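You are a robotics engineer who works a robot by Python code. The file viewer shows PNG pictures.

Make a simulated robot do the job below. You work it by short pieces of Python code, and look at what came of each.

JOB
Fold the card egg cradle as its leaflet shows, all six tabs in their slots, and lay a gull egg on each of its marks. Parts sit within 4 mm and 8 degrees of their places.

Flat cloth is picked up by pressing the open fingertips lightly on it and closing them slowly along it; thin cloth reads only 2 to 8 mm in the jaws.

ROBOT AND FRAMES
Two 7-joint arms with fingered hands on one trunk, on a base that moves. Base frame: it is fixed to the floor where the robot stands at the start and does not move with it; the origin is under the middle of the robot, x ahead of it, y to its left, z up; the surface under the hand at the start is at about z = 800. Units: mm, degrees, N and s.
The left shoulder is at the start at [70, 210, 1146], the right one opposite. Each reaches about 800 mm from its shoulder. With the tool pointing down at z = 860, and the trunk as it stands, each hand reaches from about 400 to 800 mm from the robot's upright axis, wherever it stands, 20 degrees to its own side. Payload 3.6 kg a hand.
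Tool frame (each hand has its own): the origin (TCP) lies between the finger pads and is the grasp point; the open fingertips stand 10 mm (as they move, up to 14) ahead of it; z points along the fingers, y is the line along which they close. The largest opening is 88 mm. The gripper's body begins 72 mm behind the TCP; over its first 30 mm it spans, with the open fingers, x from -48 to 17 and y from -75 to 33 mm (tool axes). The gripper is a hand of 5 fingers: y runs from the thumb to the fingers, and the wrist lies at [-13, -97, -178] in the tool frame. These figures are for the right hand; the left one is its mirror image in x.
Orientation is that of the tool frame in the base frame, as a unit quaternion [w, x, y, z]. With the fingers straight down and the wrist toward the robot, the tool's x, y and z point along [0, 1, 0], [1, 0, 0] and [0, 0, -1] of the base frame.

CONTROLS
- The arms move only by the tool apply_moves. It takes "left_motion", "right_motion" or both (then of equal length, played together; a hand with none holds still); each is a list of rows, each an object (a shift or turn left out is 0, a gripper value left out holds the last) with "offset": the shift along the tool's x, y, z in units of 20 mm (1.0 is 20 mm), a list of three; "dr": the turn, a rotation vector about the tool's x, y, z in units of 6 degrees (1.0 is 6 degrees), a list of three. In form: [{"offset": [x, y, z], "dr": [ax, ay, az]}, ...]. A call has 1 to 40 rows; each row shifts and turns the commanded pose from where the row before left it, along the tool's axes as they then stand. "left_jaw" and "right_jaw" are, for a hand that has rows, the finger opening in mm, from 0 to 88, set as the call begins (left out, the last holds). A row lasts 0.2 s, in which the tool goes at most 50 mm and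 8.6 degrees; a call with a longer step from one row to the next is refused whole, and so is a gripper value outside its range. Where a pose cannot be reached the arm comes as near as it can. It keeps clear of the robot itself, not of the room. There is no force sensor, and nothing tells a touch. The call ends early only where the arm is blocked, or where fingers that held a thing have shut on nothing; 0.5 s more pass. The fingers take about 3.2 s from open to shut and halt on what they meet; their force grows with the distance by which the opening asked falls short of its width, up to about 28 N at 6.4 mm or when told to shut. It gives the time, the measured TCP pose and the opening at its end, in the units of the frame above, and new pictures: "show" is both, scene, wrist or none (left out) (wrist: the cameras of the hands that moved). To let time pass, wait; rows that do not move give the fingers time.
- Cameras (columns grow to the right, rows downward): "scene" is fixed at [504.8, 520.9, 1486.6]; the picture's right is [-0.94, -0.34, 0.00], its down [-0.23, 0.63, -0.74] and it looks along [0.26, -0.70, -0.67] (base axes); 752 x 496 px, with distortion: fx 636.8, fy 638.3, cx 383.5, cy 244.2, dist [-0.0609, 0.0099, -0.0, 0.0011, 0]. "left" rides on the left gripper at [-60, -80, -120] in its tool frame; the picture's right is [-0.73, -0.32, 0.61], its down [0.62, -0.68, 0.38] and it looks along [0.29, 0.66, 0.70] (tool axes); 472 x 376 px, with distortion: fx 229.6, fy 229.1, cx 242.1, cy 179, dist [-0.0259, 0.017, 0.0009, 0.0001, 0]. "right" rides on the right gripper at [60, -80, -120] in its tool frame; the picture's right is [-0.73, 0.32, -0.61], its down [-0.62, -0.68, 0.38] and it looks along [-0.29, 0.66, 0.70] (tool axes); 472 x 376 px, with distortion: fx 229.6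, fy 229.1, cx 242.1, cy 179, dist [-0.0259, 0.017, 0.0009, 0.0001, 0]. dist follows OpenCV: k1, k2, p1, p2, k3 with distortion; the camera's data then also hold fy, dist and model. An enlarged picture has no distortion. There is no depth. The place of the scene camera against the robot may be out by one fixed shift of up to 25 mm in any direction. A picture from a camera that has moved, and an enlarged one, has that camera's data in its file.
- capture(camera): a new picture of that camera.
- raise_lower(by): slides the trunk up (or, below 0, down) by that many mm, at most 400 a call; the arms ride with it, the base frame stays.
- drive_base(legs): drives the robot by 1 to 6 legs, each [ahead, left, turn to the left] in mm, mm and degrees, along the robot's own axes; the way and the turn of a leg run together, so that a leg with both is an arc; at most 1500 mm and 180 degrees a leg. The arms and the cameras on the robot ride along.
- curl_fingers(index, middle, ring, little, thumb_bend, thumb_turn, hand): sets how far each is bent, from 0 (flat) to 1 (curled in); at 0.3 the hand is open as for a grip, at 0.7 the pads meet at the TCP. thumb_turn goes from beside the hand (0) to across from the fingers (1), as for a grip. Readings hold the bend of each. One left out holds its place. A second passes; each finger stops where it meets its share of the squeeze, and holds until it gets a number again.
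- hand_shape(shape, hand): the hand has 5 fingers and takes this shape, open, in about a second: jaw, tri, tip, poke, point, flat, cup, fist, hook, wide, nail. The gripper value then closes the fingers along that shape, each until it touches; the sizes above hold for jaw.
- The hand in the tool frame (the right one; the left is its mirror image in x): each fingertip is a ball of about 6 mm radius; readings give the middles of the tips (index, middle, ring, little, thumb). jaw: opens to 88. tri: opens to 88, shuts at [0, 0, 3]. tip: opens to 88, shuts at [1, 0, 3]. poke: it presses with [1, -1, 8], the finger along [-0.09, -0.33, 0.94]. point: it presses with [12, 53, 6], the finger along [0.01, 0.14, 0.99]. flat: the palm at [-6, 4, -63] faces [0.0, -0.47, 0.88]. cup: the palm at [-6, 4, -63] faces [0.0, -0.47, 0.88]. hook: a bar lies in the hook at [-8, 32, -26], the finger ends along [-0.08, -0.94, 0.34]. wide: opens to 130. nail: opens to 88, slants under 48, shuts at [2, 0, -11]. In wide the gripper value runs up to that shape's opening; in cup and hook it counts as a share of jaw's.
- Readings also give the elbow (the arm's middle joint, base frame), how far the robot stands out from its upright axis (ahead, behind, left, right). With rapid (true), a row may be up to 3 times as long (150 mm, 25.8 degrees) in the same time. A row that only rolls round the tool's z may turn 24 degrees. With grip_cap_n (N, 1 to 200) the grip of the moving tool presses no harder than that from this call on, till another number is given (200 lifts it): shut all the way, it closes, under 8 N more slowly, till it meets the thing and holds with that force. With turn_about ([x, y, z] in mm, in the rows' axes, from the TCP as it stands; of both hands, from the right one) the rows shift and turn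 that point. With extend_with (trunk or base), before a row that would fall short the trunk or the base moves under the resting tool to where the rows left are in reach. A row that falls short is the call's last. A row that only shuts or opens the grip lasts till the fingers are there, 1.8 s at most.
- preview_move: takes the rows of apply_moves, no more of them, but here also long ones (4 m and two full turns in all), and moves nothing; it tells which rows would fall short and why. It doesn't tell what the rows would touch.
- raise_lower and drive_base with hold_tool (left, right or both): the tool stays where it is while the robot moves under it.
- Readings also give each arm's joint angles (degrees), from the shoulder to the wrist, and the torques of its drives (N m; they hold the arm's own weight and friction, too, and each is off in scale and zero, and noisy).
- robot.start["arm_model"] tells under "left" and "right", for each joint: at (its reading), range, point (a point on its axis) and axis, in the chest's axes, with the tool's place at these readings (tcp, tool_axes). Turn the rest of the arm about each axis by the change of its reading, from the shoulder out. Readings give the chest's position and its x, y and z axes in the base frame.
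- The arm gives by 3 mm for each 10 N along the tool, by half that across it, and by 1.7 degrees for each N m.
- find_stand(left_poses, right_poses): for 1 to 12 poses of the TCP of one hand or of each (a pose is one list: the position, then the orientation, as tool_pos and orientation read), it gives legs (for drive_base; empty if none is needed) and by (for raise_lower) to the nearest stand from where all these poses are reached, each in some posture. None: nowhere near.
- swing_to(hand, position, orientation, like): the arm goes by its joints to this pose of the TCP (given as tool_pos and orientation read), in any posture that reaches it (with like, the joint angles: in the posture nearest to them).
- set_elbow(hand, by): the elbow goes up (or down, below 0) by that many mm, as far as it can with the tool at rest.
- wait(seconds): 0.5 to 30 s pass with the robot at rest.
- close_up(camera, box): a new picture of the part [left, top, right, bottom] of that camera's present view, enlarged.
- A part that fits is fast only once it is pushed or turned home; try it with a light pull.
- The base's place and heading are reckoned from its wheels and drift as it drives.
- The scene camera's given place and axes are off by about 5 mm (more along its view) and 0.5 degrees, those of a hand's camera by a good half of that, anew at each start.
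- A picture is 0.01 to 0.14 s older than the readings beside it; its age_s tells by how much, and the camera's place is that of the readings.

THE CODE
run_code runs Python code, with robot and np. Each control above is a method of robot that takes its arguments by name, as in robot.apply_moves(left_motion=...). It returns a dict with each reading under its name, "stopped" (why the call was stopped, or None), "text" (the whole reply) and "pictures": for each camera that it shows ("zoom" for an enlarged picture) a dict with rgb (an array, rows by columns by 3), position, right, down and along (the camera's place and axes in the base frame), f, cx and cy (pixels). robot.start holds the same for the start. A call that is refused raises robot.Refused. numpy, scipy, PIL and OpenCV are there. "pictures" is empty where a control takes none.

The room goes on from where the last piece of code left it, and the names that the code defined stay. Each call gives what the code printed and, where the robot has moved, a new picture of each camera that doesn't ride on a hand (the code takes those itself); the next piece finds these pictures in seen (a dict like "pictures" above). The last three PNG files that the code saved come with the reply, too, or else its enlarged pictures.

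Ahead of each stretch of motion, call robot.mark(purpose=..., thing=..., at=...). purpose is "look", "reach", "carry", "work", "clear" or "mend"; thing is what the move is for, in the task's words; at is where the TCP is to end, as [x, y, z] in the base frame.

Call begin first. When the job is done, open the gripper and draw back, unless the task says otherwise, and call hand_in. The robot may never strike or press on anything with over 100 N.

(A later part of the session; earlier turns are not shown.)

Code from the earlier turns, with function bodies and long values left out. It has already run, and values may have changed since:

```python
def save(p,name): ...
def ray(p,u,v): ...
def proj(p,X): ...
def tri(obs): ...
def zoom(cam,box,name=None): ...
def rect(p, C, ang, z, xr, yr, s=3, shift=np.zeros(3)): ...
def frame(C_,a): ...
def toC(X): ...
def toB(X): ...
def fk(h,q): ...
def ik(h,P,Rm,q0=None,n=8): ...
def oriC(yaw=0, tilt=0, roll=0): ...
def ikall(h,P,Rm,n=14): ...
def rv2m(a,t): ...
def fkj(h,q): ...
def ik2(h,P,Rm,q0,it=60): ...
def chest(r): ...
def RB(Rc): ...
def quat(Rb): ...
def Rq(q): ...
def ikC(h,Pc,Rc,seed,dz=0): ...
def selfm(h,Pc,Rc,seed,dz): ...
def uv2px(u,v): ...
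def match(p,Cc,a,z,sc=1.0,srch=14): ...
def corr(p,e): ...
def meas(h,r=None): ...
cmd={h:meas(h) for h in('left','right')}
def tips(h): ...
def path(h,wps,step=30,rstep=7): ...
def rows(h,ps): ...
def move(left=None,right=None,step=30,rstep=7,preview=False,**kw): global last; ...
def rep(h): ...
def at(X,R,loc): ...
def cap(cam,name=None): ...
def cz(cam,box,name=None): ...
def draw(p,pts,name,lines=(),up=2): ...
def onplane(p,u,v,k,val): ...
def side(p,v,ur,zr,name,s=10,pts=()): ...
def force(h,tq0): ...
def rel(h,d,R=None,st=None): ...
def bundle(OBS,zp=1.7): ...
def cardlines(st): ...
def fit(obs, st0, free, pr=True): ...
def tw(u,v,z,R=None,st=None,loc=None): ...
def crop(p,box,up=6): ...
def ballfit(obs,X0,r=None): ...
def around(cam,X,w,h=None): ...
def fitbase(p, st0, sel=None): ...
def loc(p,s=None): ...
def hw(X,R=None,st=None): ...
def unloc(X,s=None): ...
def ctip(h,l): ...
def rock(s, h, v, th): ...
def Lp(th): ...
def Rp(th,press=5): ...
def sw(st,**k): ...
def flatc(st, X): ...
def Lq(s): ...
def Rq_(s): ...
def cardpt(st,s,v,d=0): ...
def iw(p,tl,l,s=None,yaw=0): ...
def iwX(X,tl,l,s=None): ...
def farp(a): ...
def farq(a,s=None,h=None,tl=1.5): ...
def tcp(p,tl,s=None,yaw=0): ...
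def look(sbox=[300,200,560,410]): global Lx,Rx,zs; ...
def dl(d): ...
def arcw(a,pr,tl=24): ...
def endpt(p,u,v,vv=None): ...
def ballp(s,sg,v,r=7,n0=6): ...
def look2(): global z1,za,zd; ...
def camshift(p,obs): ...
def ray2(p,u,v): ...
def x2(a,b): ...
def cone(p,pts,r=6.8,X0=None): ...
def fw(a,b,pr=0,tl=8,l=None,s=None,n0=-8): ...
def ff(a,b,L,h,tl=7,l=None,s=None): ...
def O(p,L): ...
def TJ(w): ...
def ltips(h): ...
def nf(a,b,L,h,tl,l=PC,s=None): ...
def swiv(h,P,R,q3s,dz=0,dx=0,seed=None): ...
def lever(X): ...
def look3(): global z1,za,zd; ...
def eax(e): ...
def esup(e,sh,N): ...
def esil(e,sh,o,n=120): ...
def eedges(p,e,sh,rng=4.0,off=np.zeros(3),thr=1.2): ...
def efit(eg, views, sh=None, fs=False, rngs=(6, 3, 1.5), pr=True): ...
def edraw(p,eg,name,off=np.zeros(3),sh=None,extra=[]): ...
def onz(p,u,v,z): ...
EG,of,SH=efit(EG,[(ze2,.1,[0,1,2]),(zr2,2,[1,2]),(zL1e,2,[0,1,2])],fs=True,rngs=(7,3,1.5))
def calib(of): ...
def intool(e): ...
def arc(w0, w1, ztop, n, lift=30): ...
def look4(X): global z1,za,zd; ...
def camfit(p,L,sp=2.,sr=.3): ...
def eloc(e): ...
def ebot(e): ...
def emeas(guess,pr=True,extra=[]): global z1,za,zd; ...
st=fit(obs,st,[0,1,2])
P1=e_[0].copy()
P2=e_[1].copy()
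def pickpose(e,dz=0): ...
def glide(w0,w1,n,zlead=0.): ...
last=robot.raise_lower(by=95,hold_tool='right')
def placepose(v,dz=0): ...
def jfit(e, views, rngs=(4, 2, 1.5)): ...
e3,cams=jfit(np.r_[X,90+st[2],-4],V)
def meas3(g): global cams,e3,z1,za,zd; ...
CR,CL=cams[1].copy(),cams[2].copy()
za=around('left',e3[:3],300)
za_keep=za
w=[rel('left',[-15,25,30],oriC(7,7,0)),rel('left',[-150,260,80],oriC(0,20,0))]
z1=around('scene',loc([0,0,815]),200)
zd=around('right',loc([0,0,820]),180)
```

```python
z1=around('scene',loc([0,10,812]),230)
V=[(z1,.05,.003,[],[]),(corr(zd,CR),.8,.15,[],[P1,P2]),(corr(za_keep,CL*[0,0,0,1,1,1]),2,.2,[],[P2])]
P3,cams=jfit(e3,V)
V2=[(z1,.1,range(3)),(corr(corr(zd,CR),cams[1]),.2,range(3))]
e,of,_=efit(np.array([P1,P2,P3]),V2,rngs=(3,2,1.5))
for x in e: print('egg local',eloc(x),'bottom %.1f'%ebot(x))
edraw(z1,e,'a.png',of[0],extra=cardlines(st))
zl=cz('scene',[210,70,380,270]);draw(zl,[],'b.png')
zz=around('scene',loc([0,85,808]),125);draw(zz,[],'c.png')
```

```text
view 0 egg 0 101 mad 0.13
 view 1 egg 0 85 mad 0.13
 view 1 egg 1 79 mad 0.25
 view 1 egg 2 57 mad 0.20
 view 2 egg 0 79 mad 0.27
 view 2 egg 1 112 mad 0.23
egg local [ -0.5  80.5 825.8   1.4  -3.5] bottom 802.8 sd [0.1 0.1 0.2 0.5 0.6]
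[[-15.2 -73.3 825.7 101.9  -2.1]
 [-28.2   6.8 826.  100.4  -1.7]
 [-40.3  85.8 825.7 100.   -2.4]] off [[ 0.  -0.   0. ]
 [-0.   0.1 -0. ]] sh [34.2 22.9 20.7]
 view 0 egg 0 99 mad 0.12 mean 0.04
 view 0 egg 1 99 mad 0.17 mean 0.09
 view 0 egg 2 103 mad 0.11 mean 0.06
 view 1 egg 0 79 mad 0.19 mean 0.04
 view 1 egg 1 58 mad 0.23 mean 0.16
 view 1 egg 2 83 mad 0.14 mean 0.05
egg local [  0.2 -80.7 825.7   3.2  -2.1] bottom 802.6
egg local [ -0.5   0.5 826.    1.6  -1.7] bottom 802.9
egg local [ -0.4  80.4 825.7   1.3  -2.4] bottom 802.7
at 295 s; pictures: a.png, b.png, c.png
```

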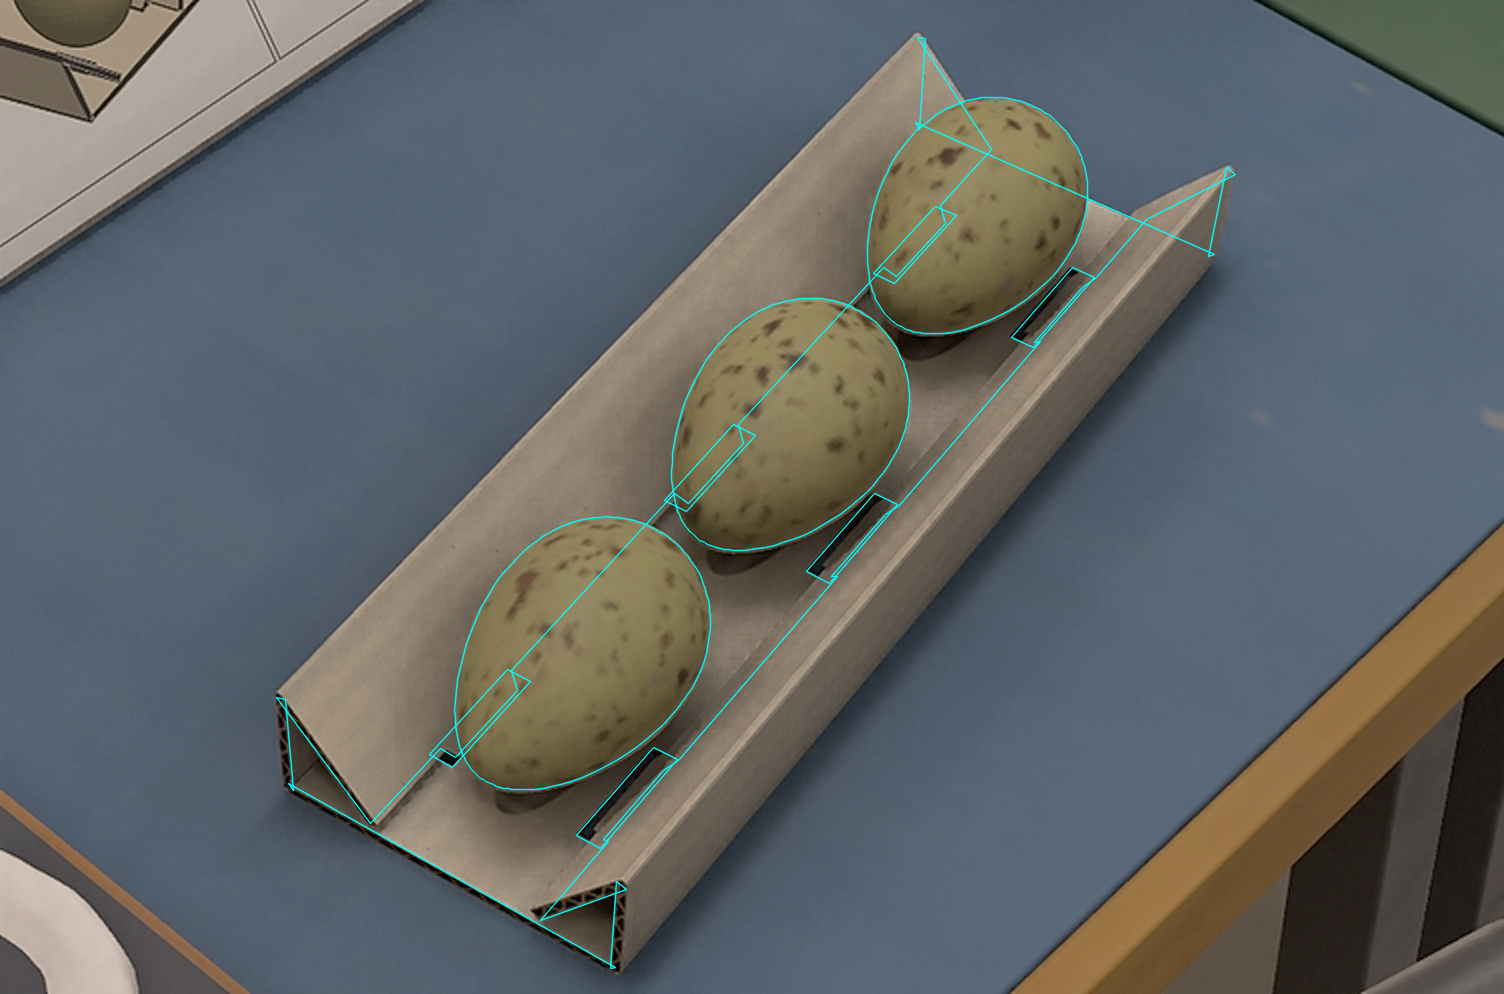

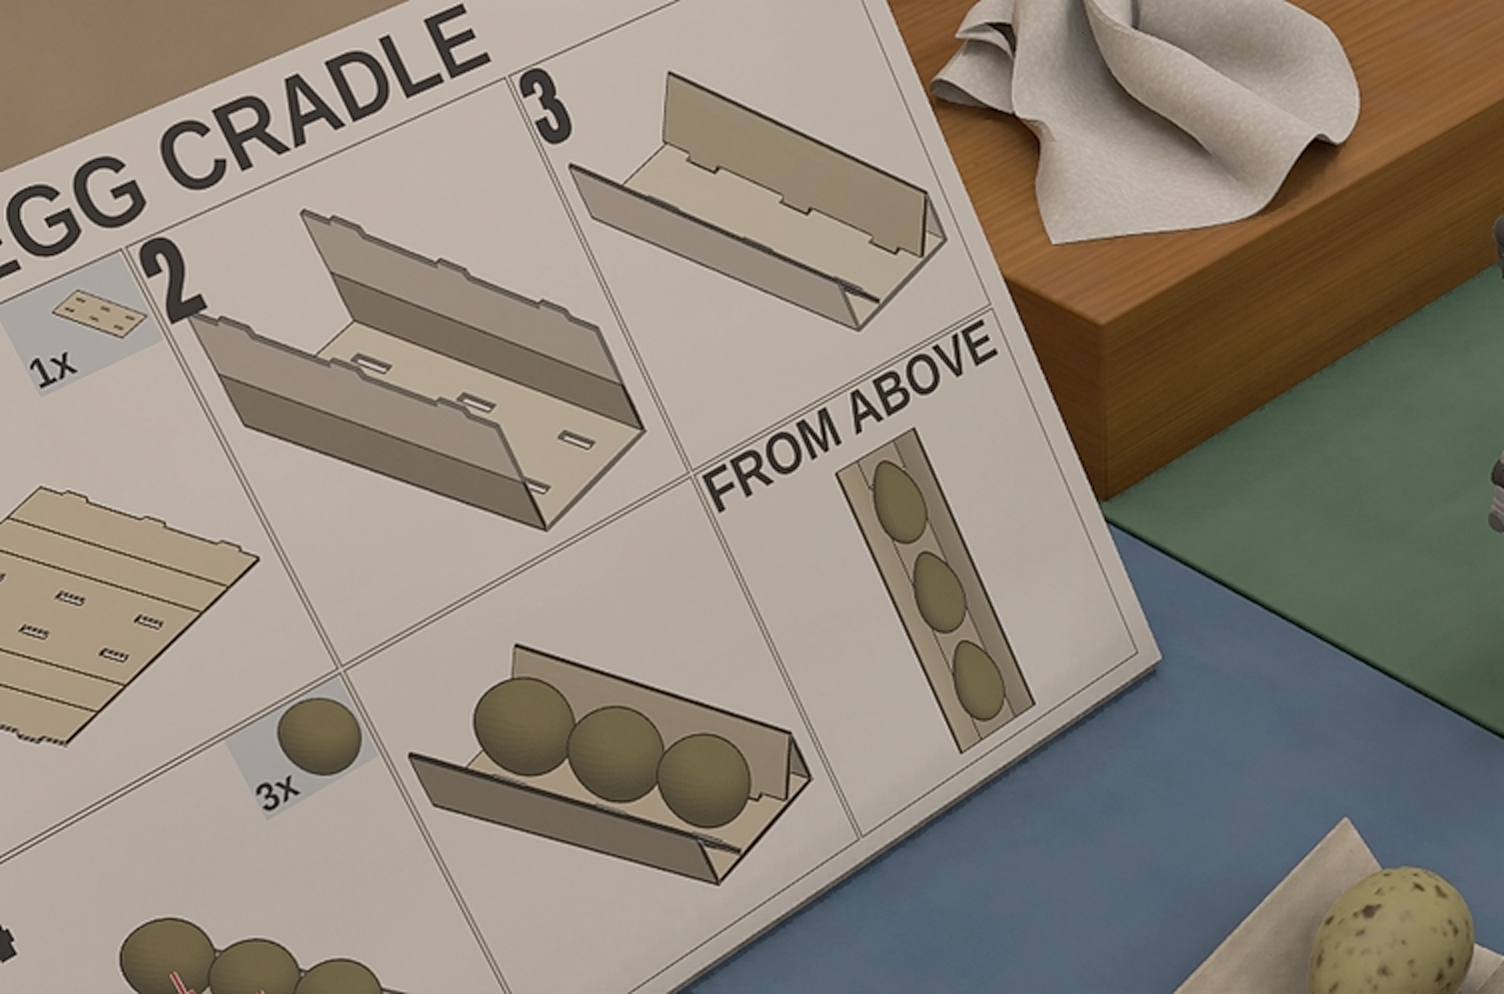

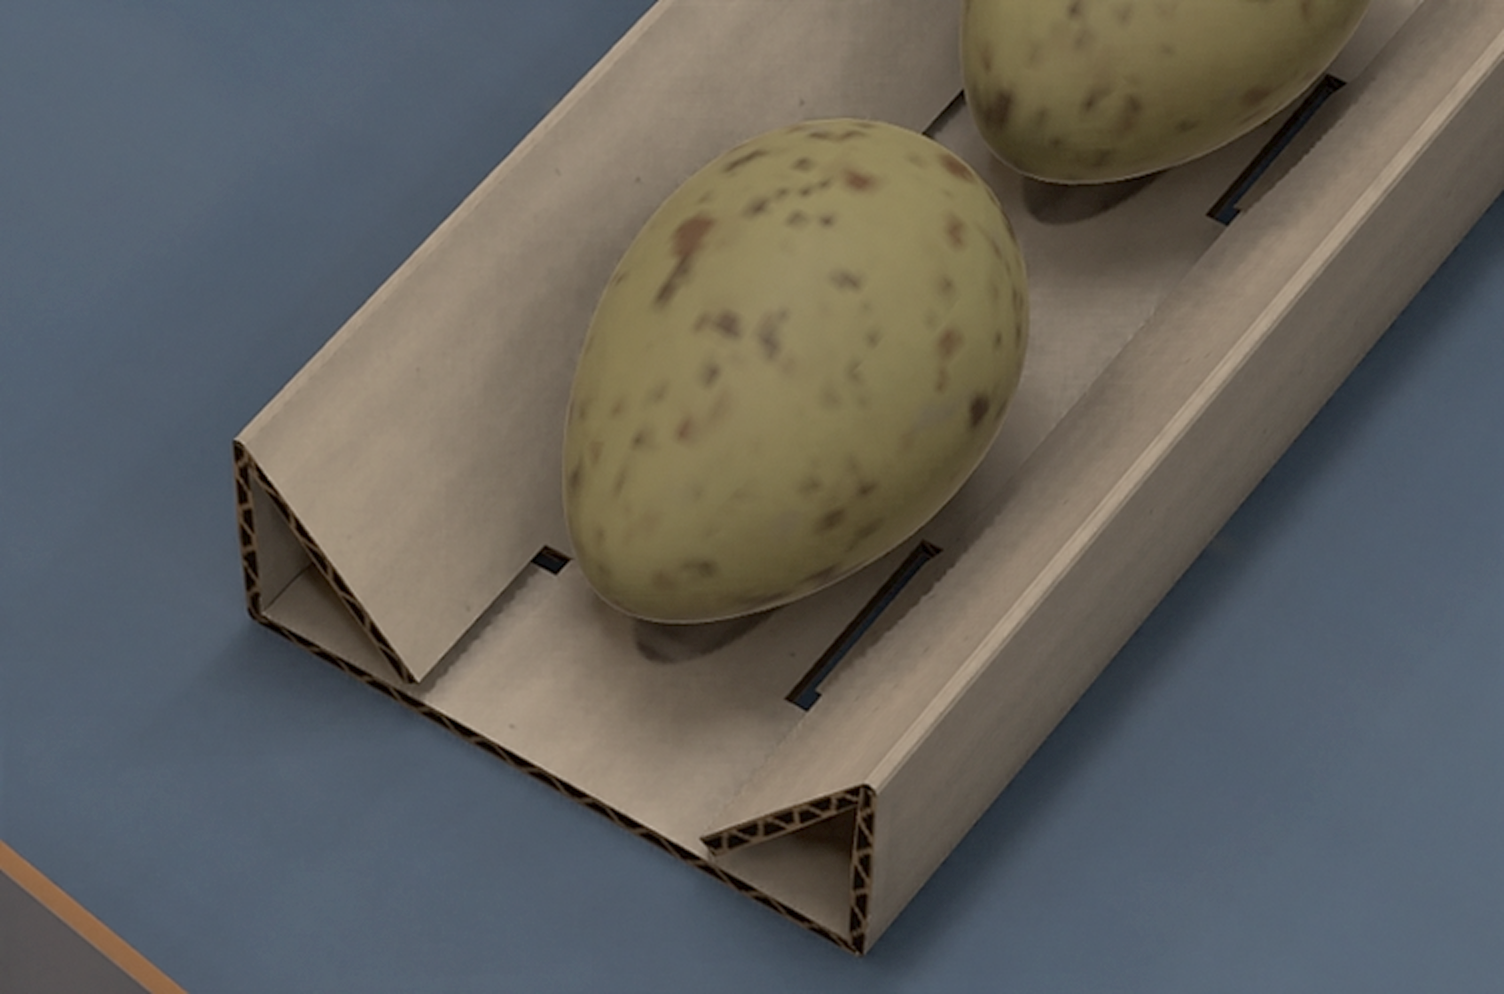

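```python
robot.mark(purpose='clear',thing='card egg cradle',at=list(last['right_tool_pos']))
last=robot.hand_shape(shape='jaw',hand='right')
print(last['stopped'],last['right_gripper_width'],last['left_gripper_width'])
z1=around('scene',loc([0,10,812]),230)
for x in e:
    E_=eedges(z1,x,SH,2);N=E_[:,2:];d=esup(x,SH,N)[0]-N@toC(z1['position']);print(len(d),'mad %.2f'%np.median(np.abs(d)))
edraw(z1,e,'a.png',of[0],extra=cardlines(st))
```

```text
None 80.6 78.0
98 mad 0.12
101 mad 0.18
106 mad 0.18
at 296 s; pictures: scene, a.png
```

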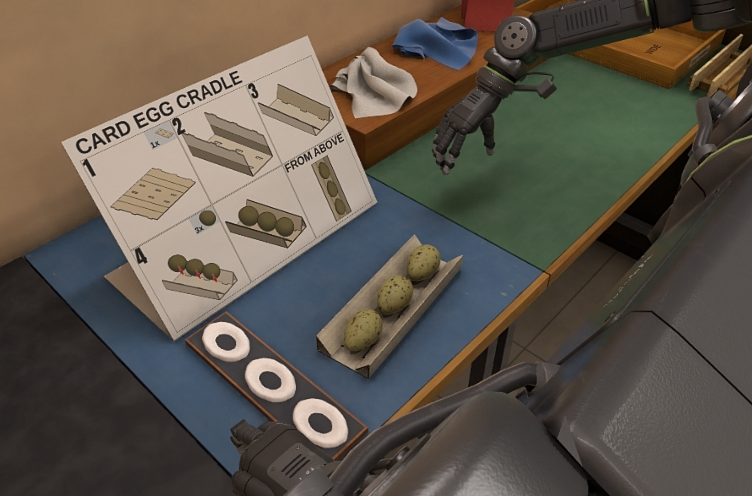

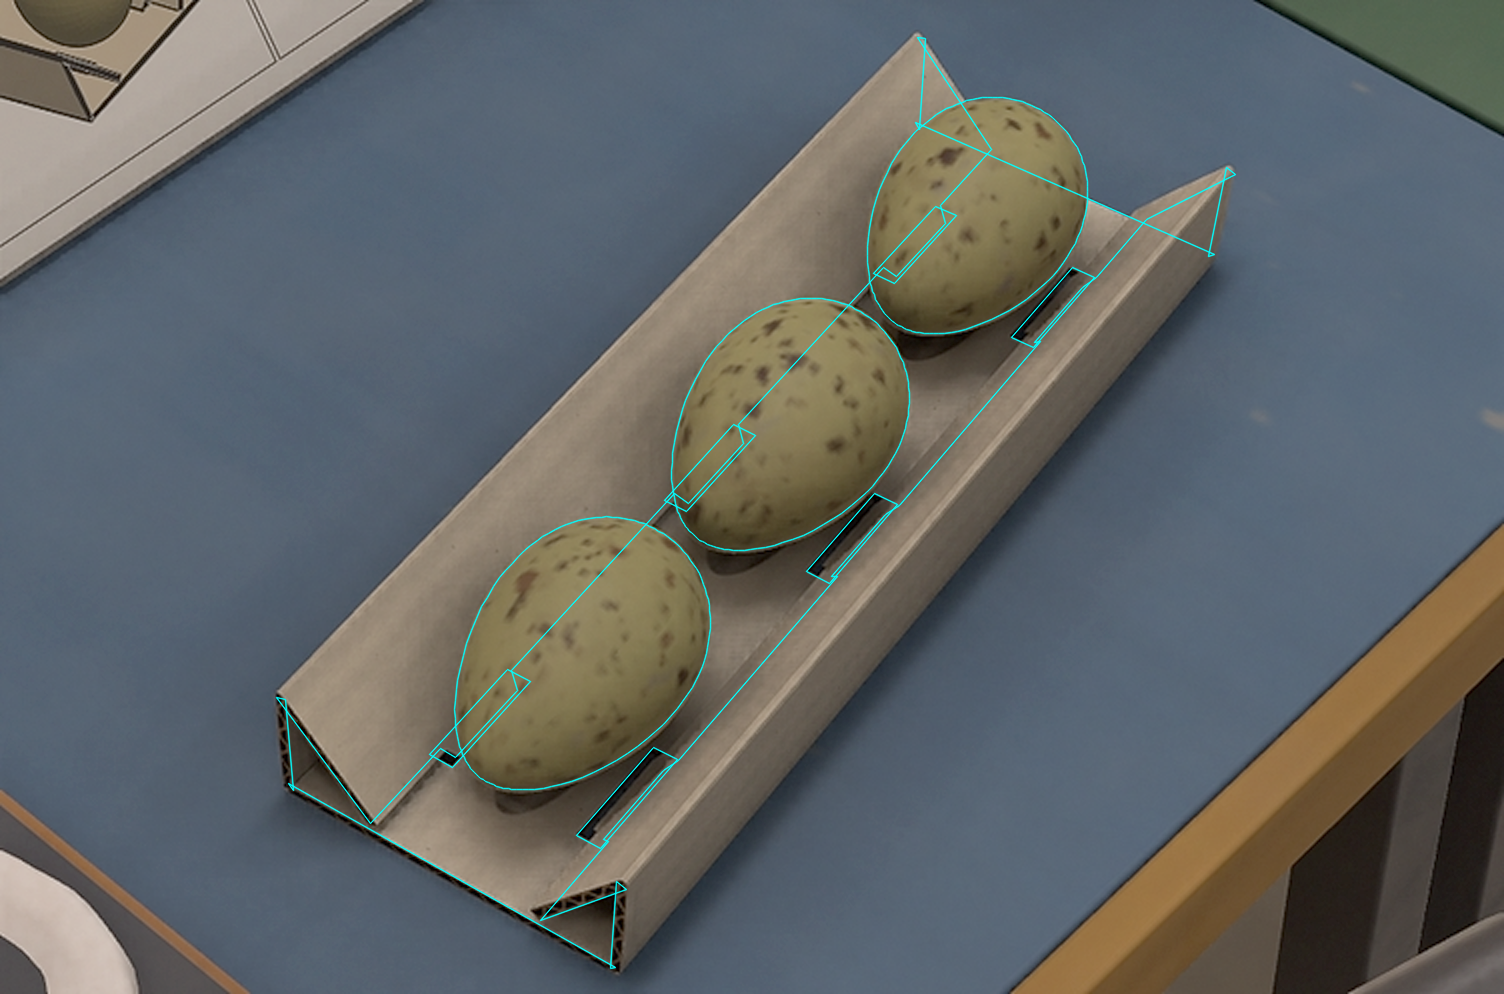

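Request:
hand_in()

```text
Handed in.
```

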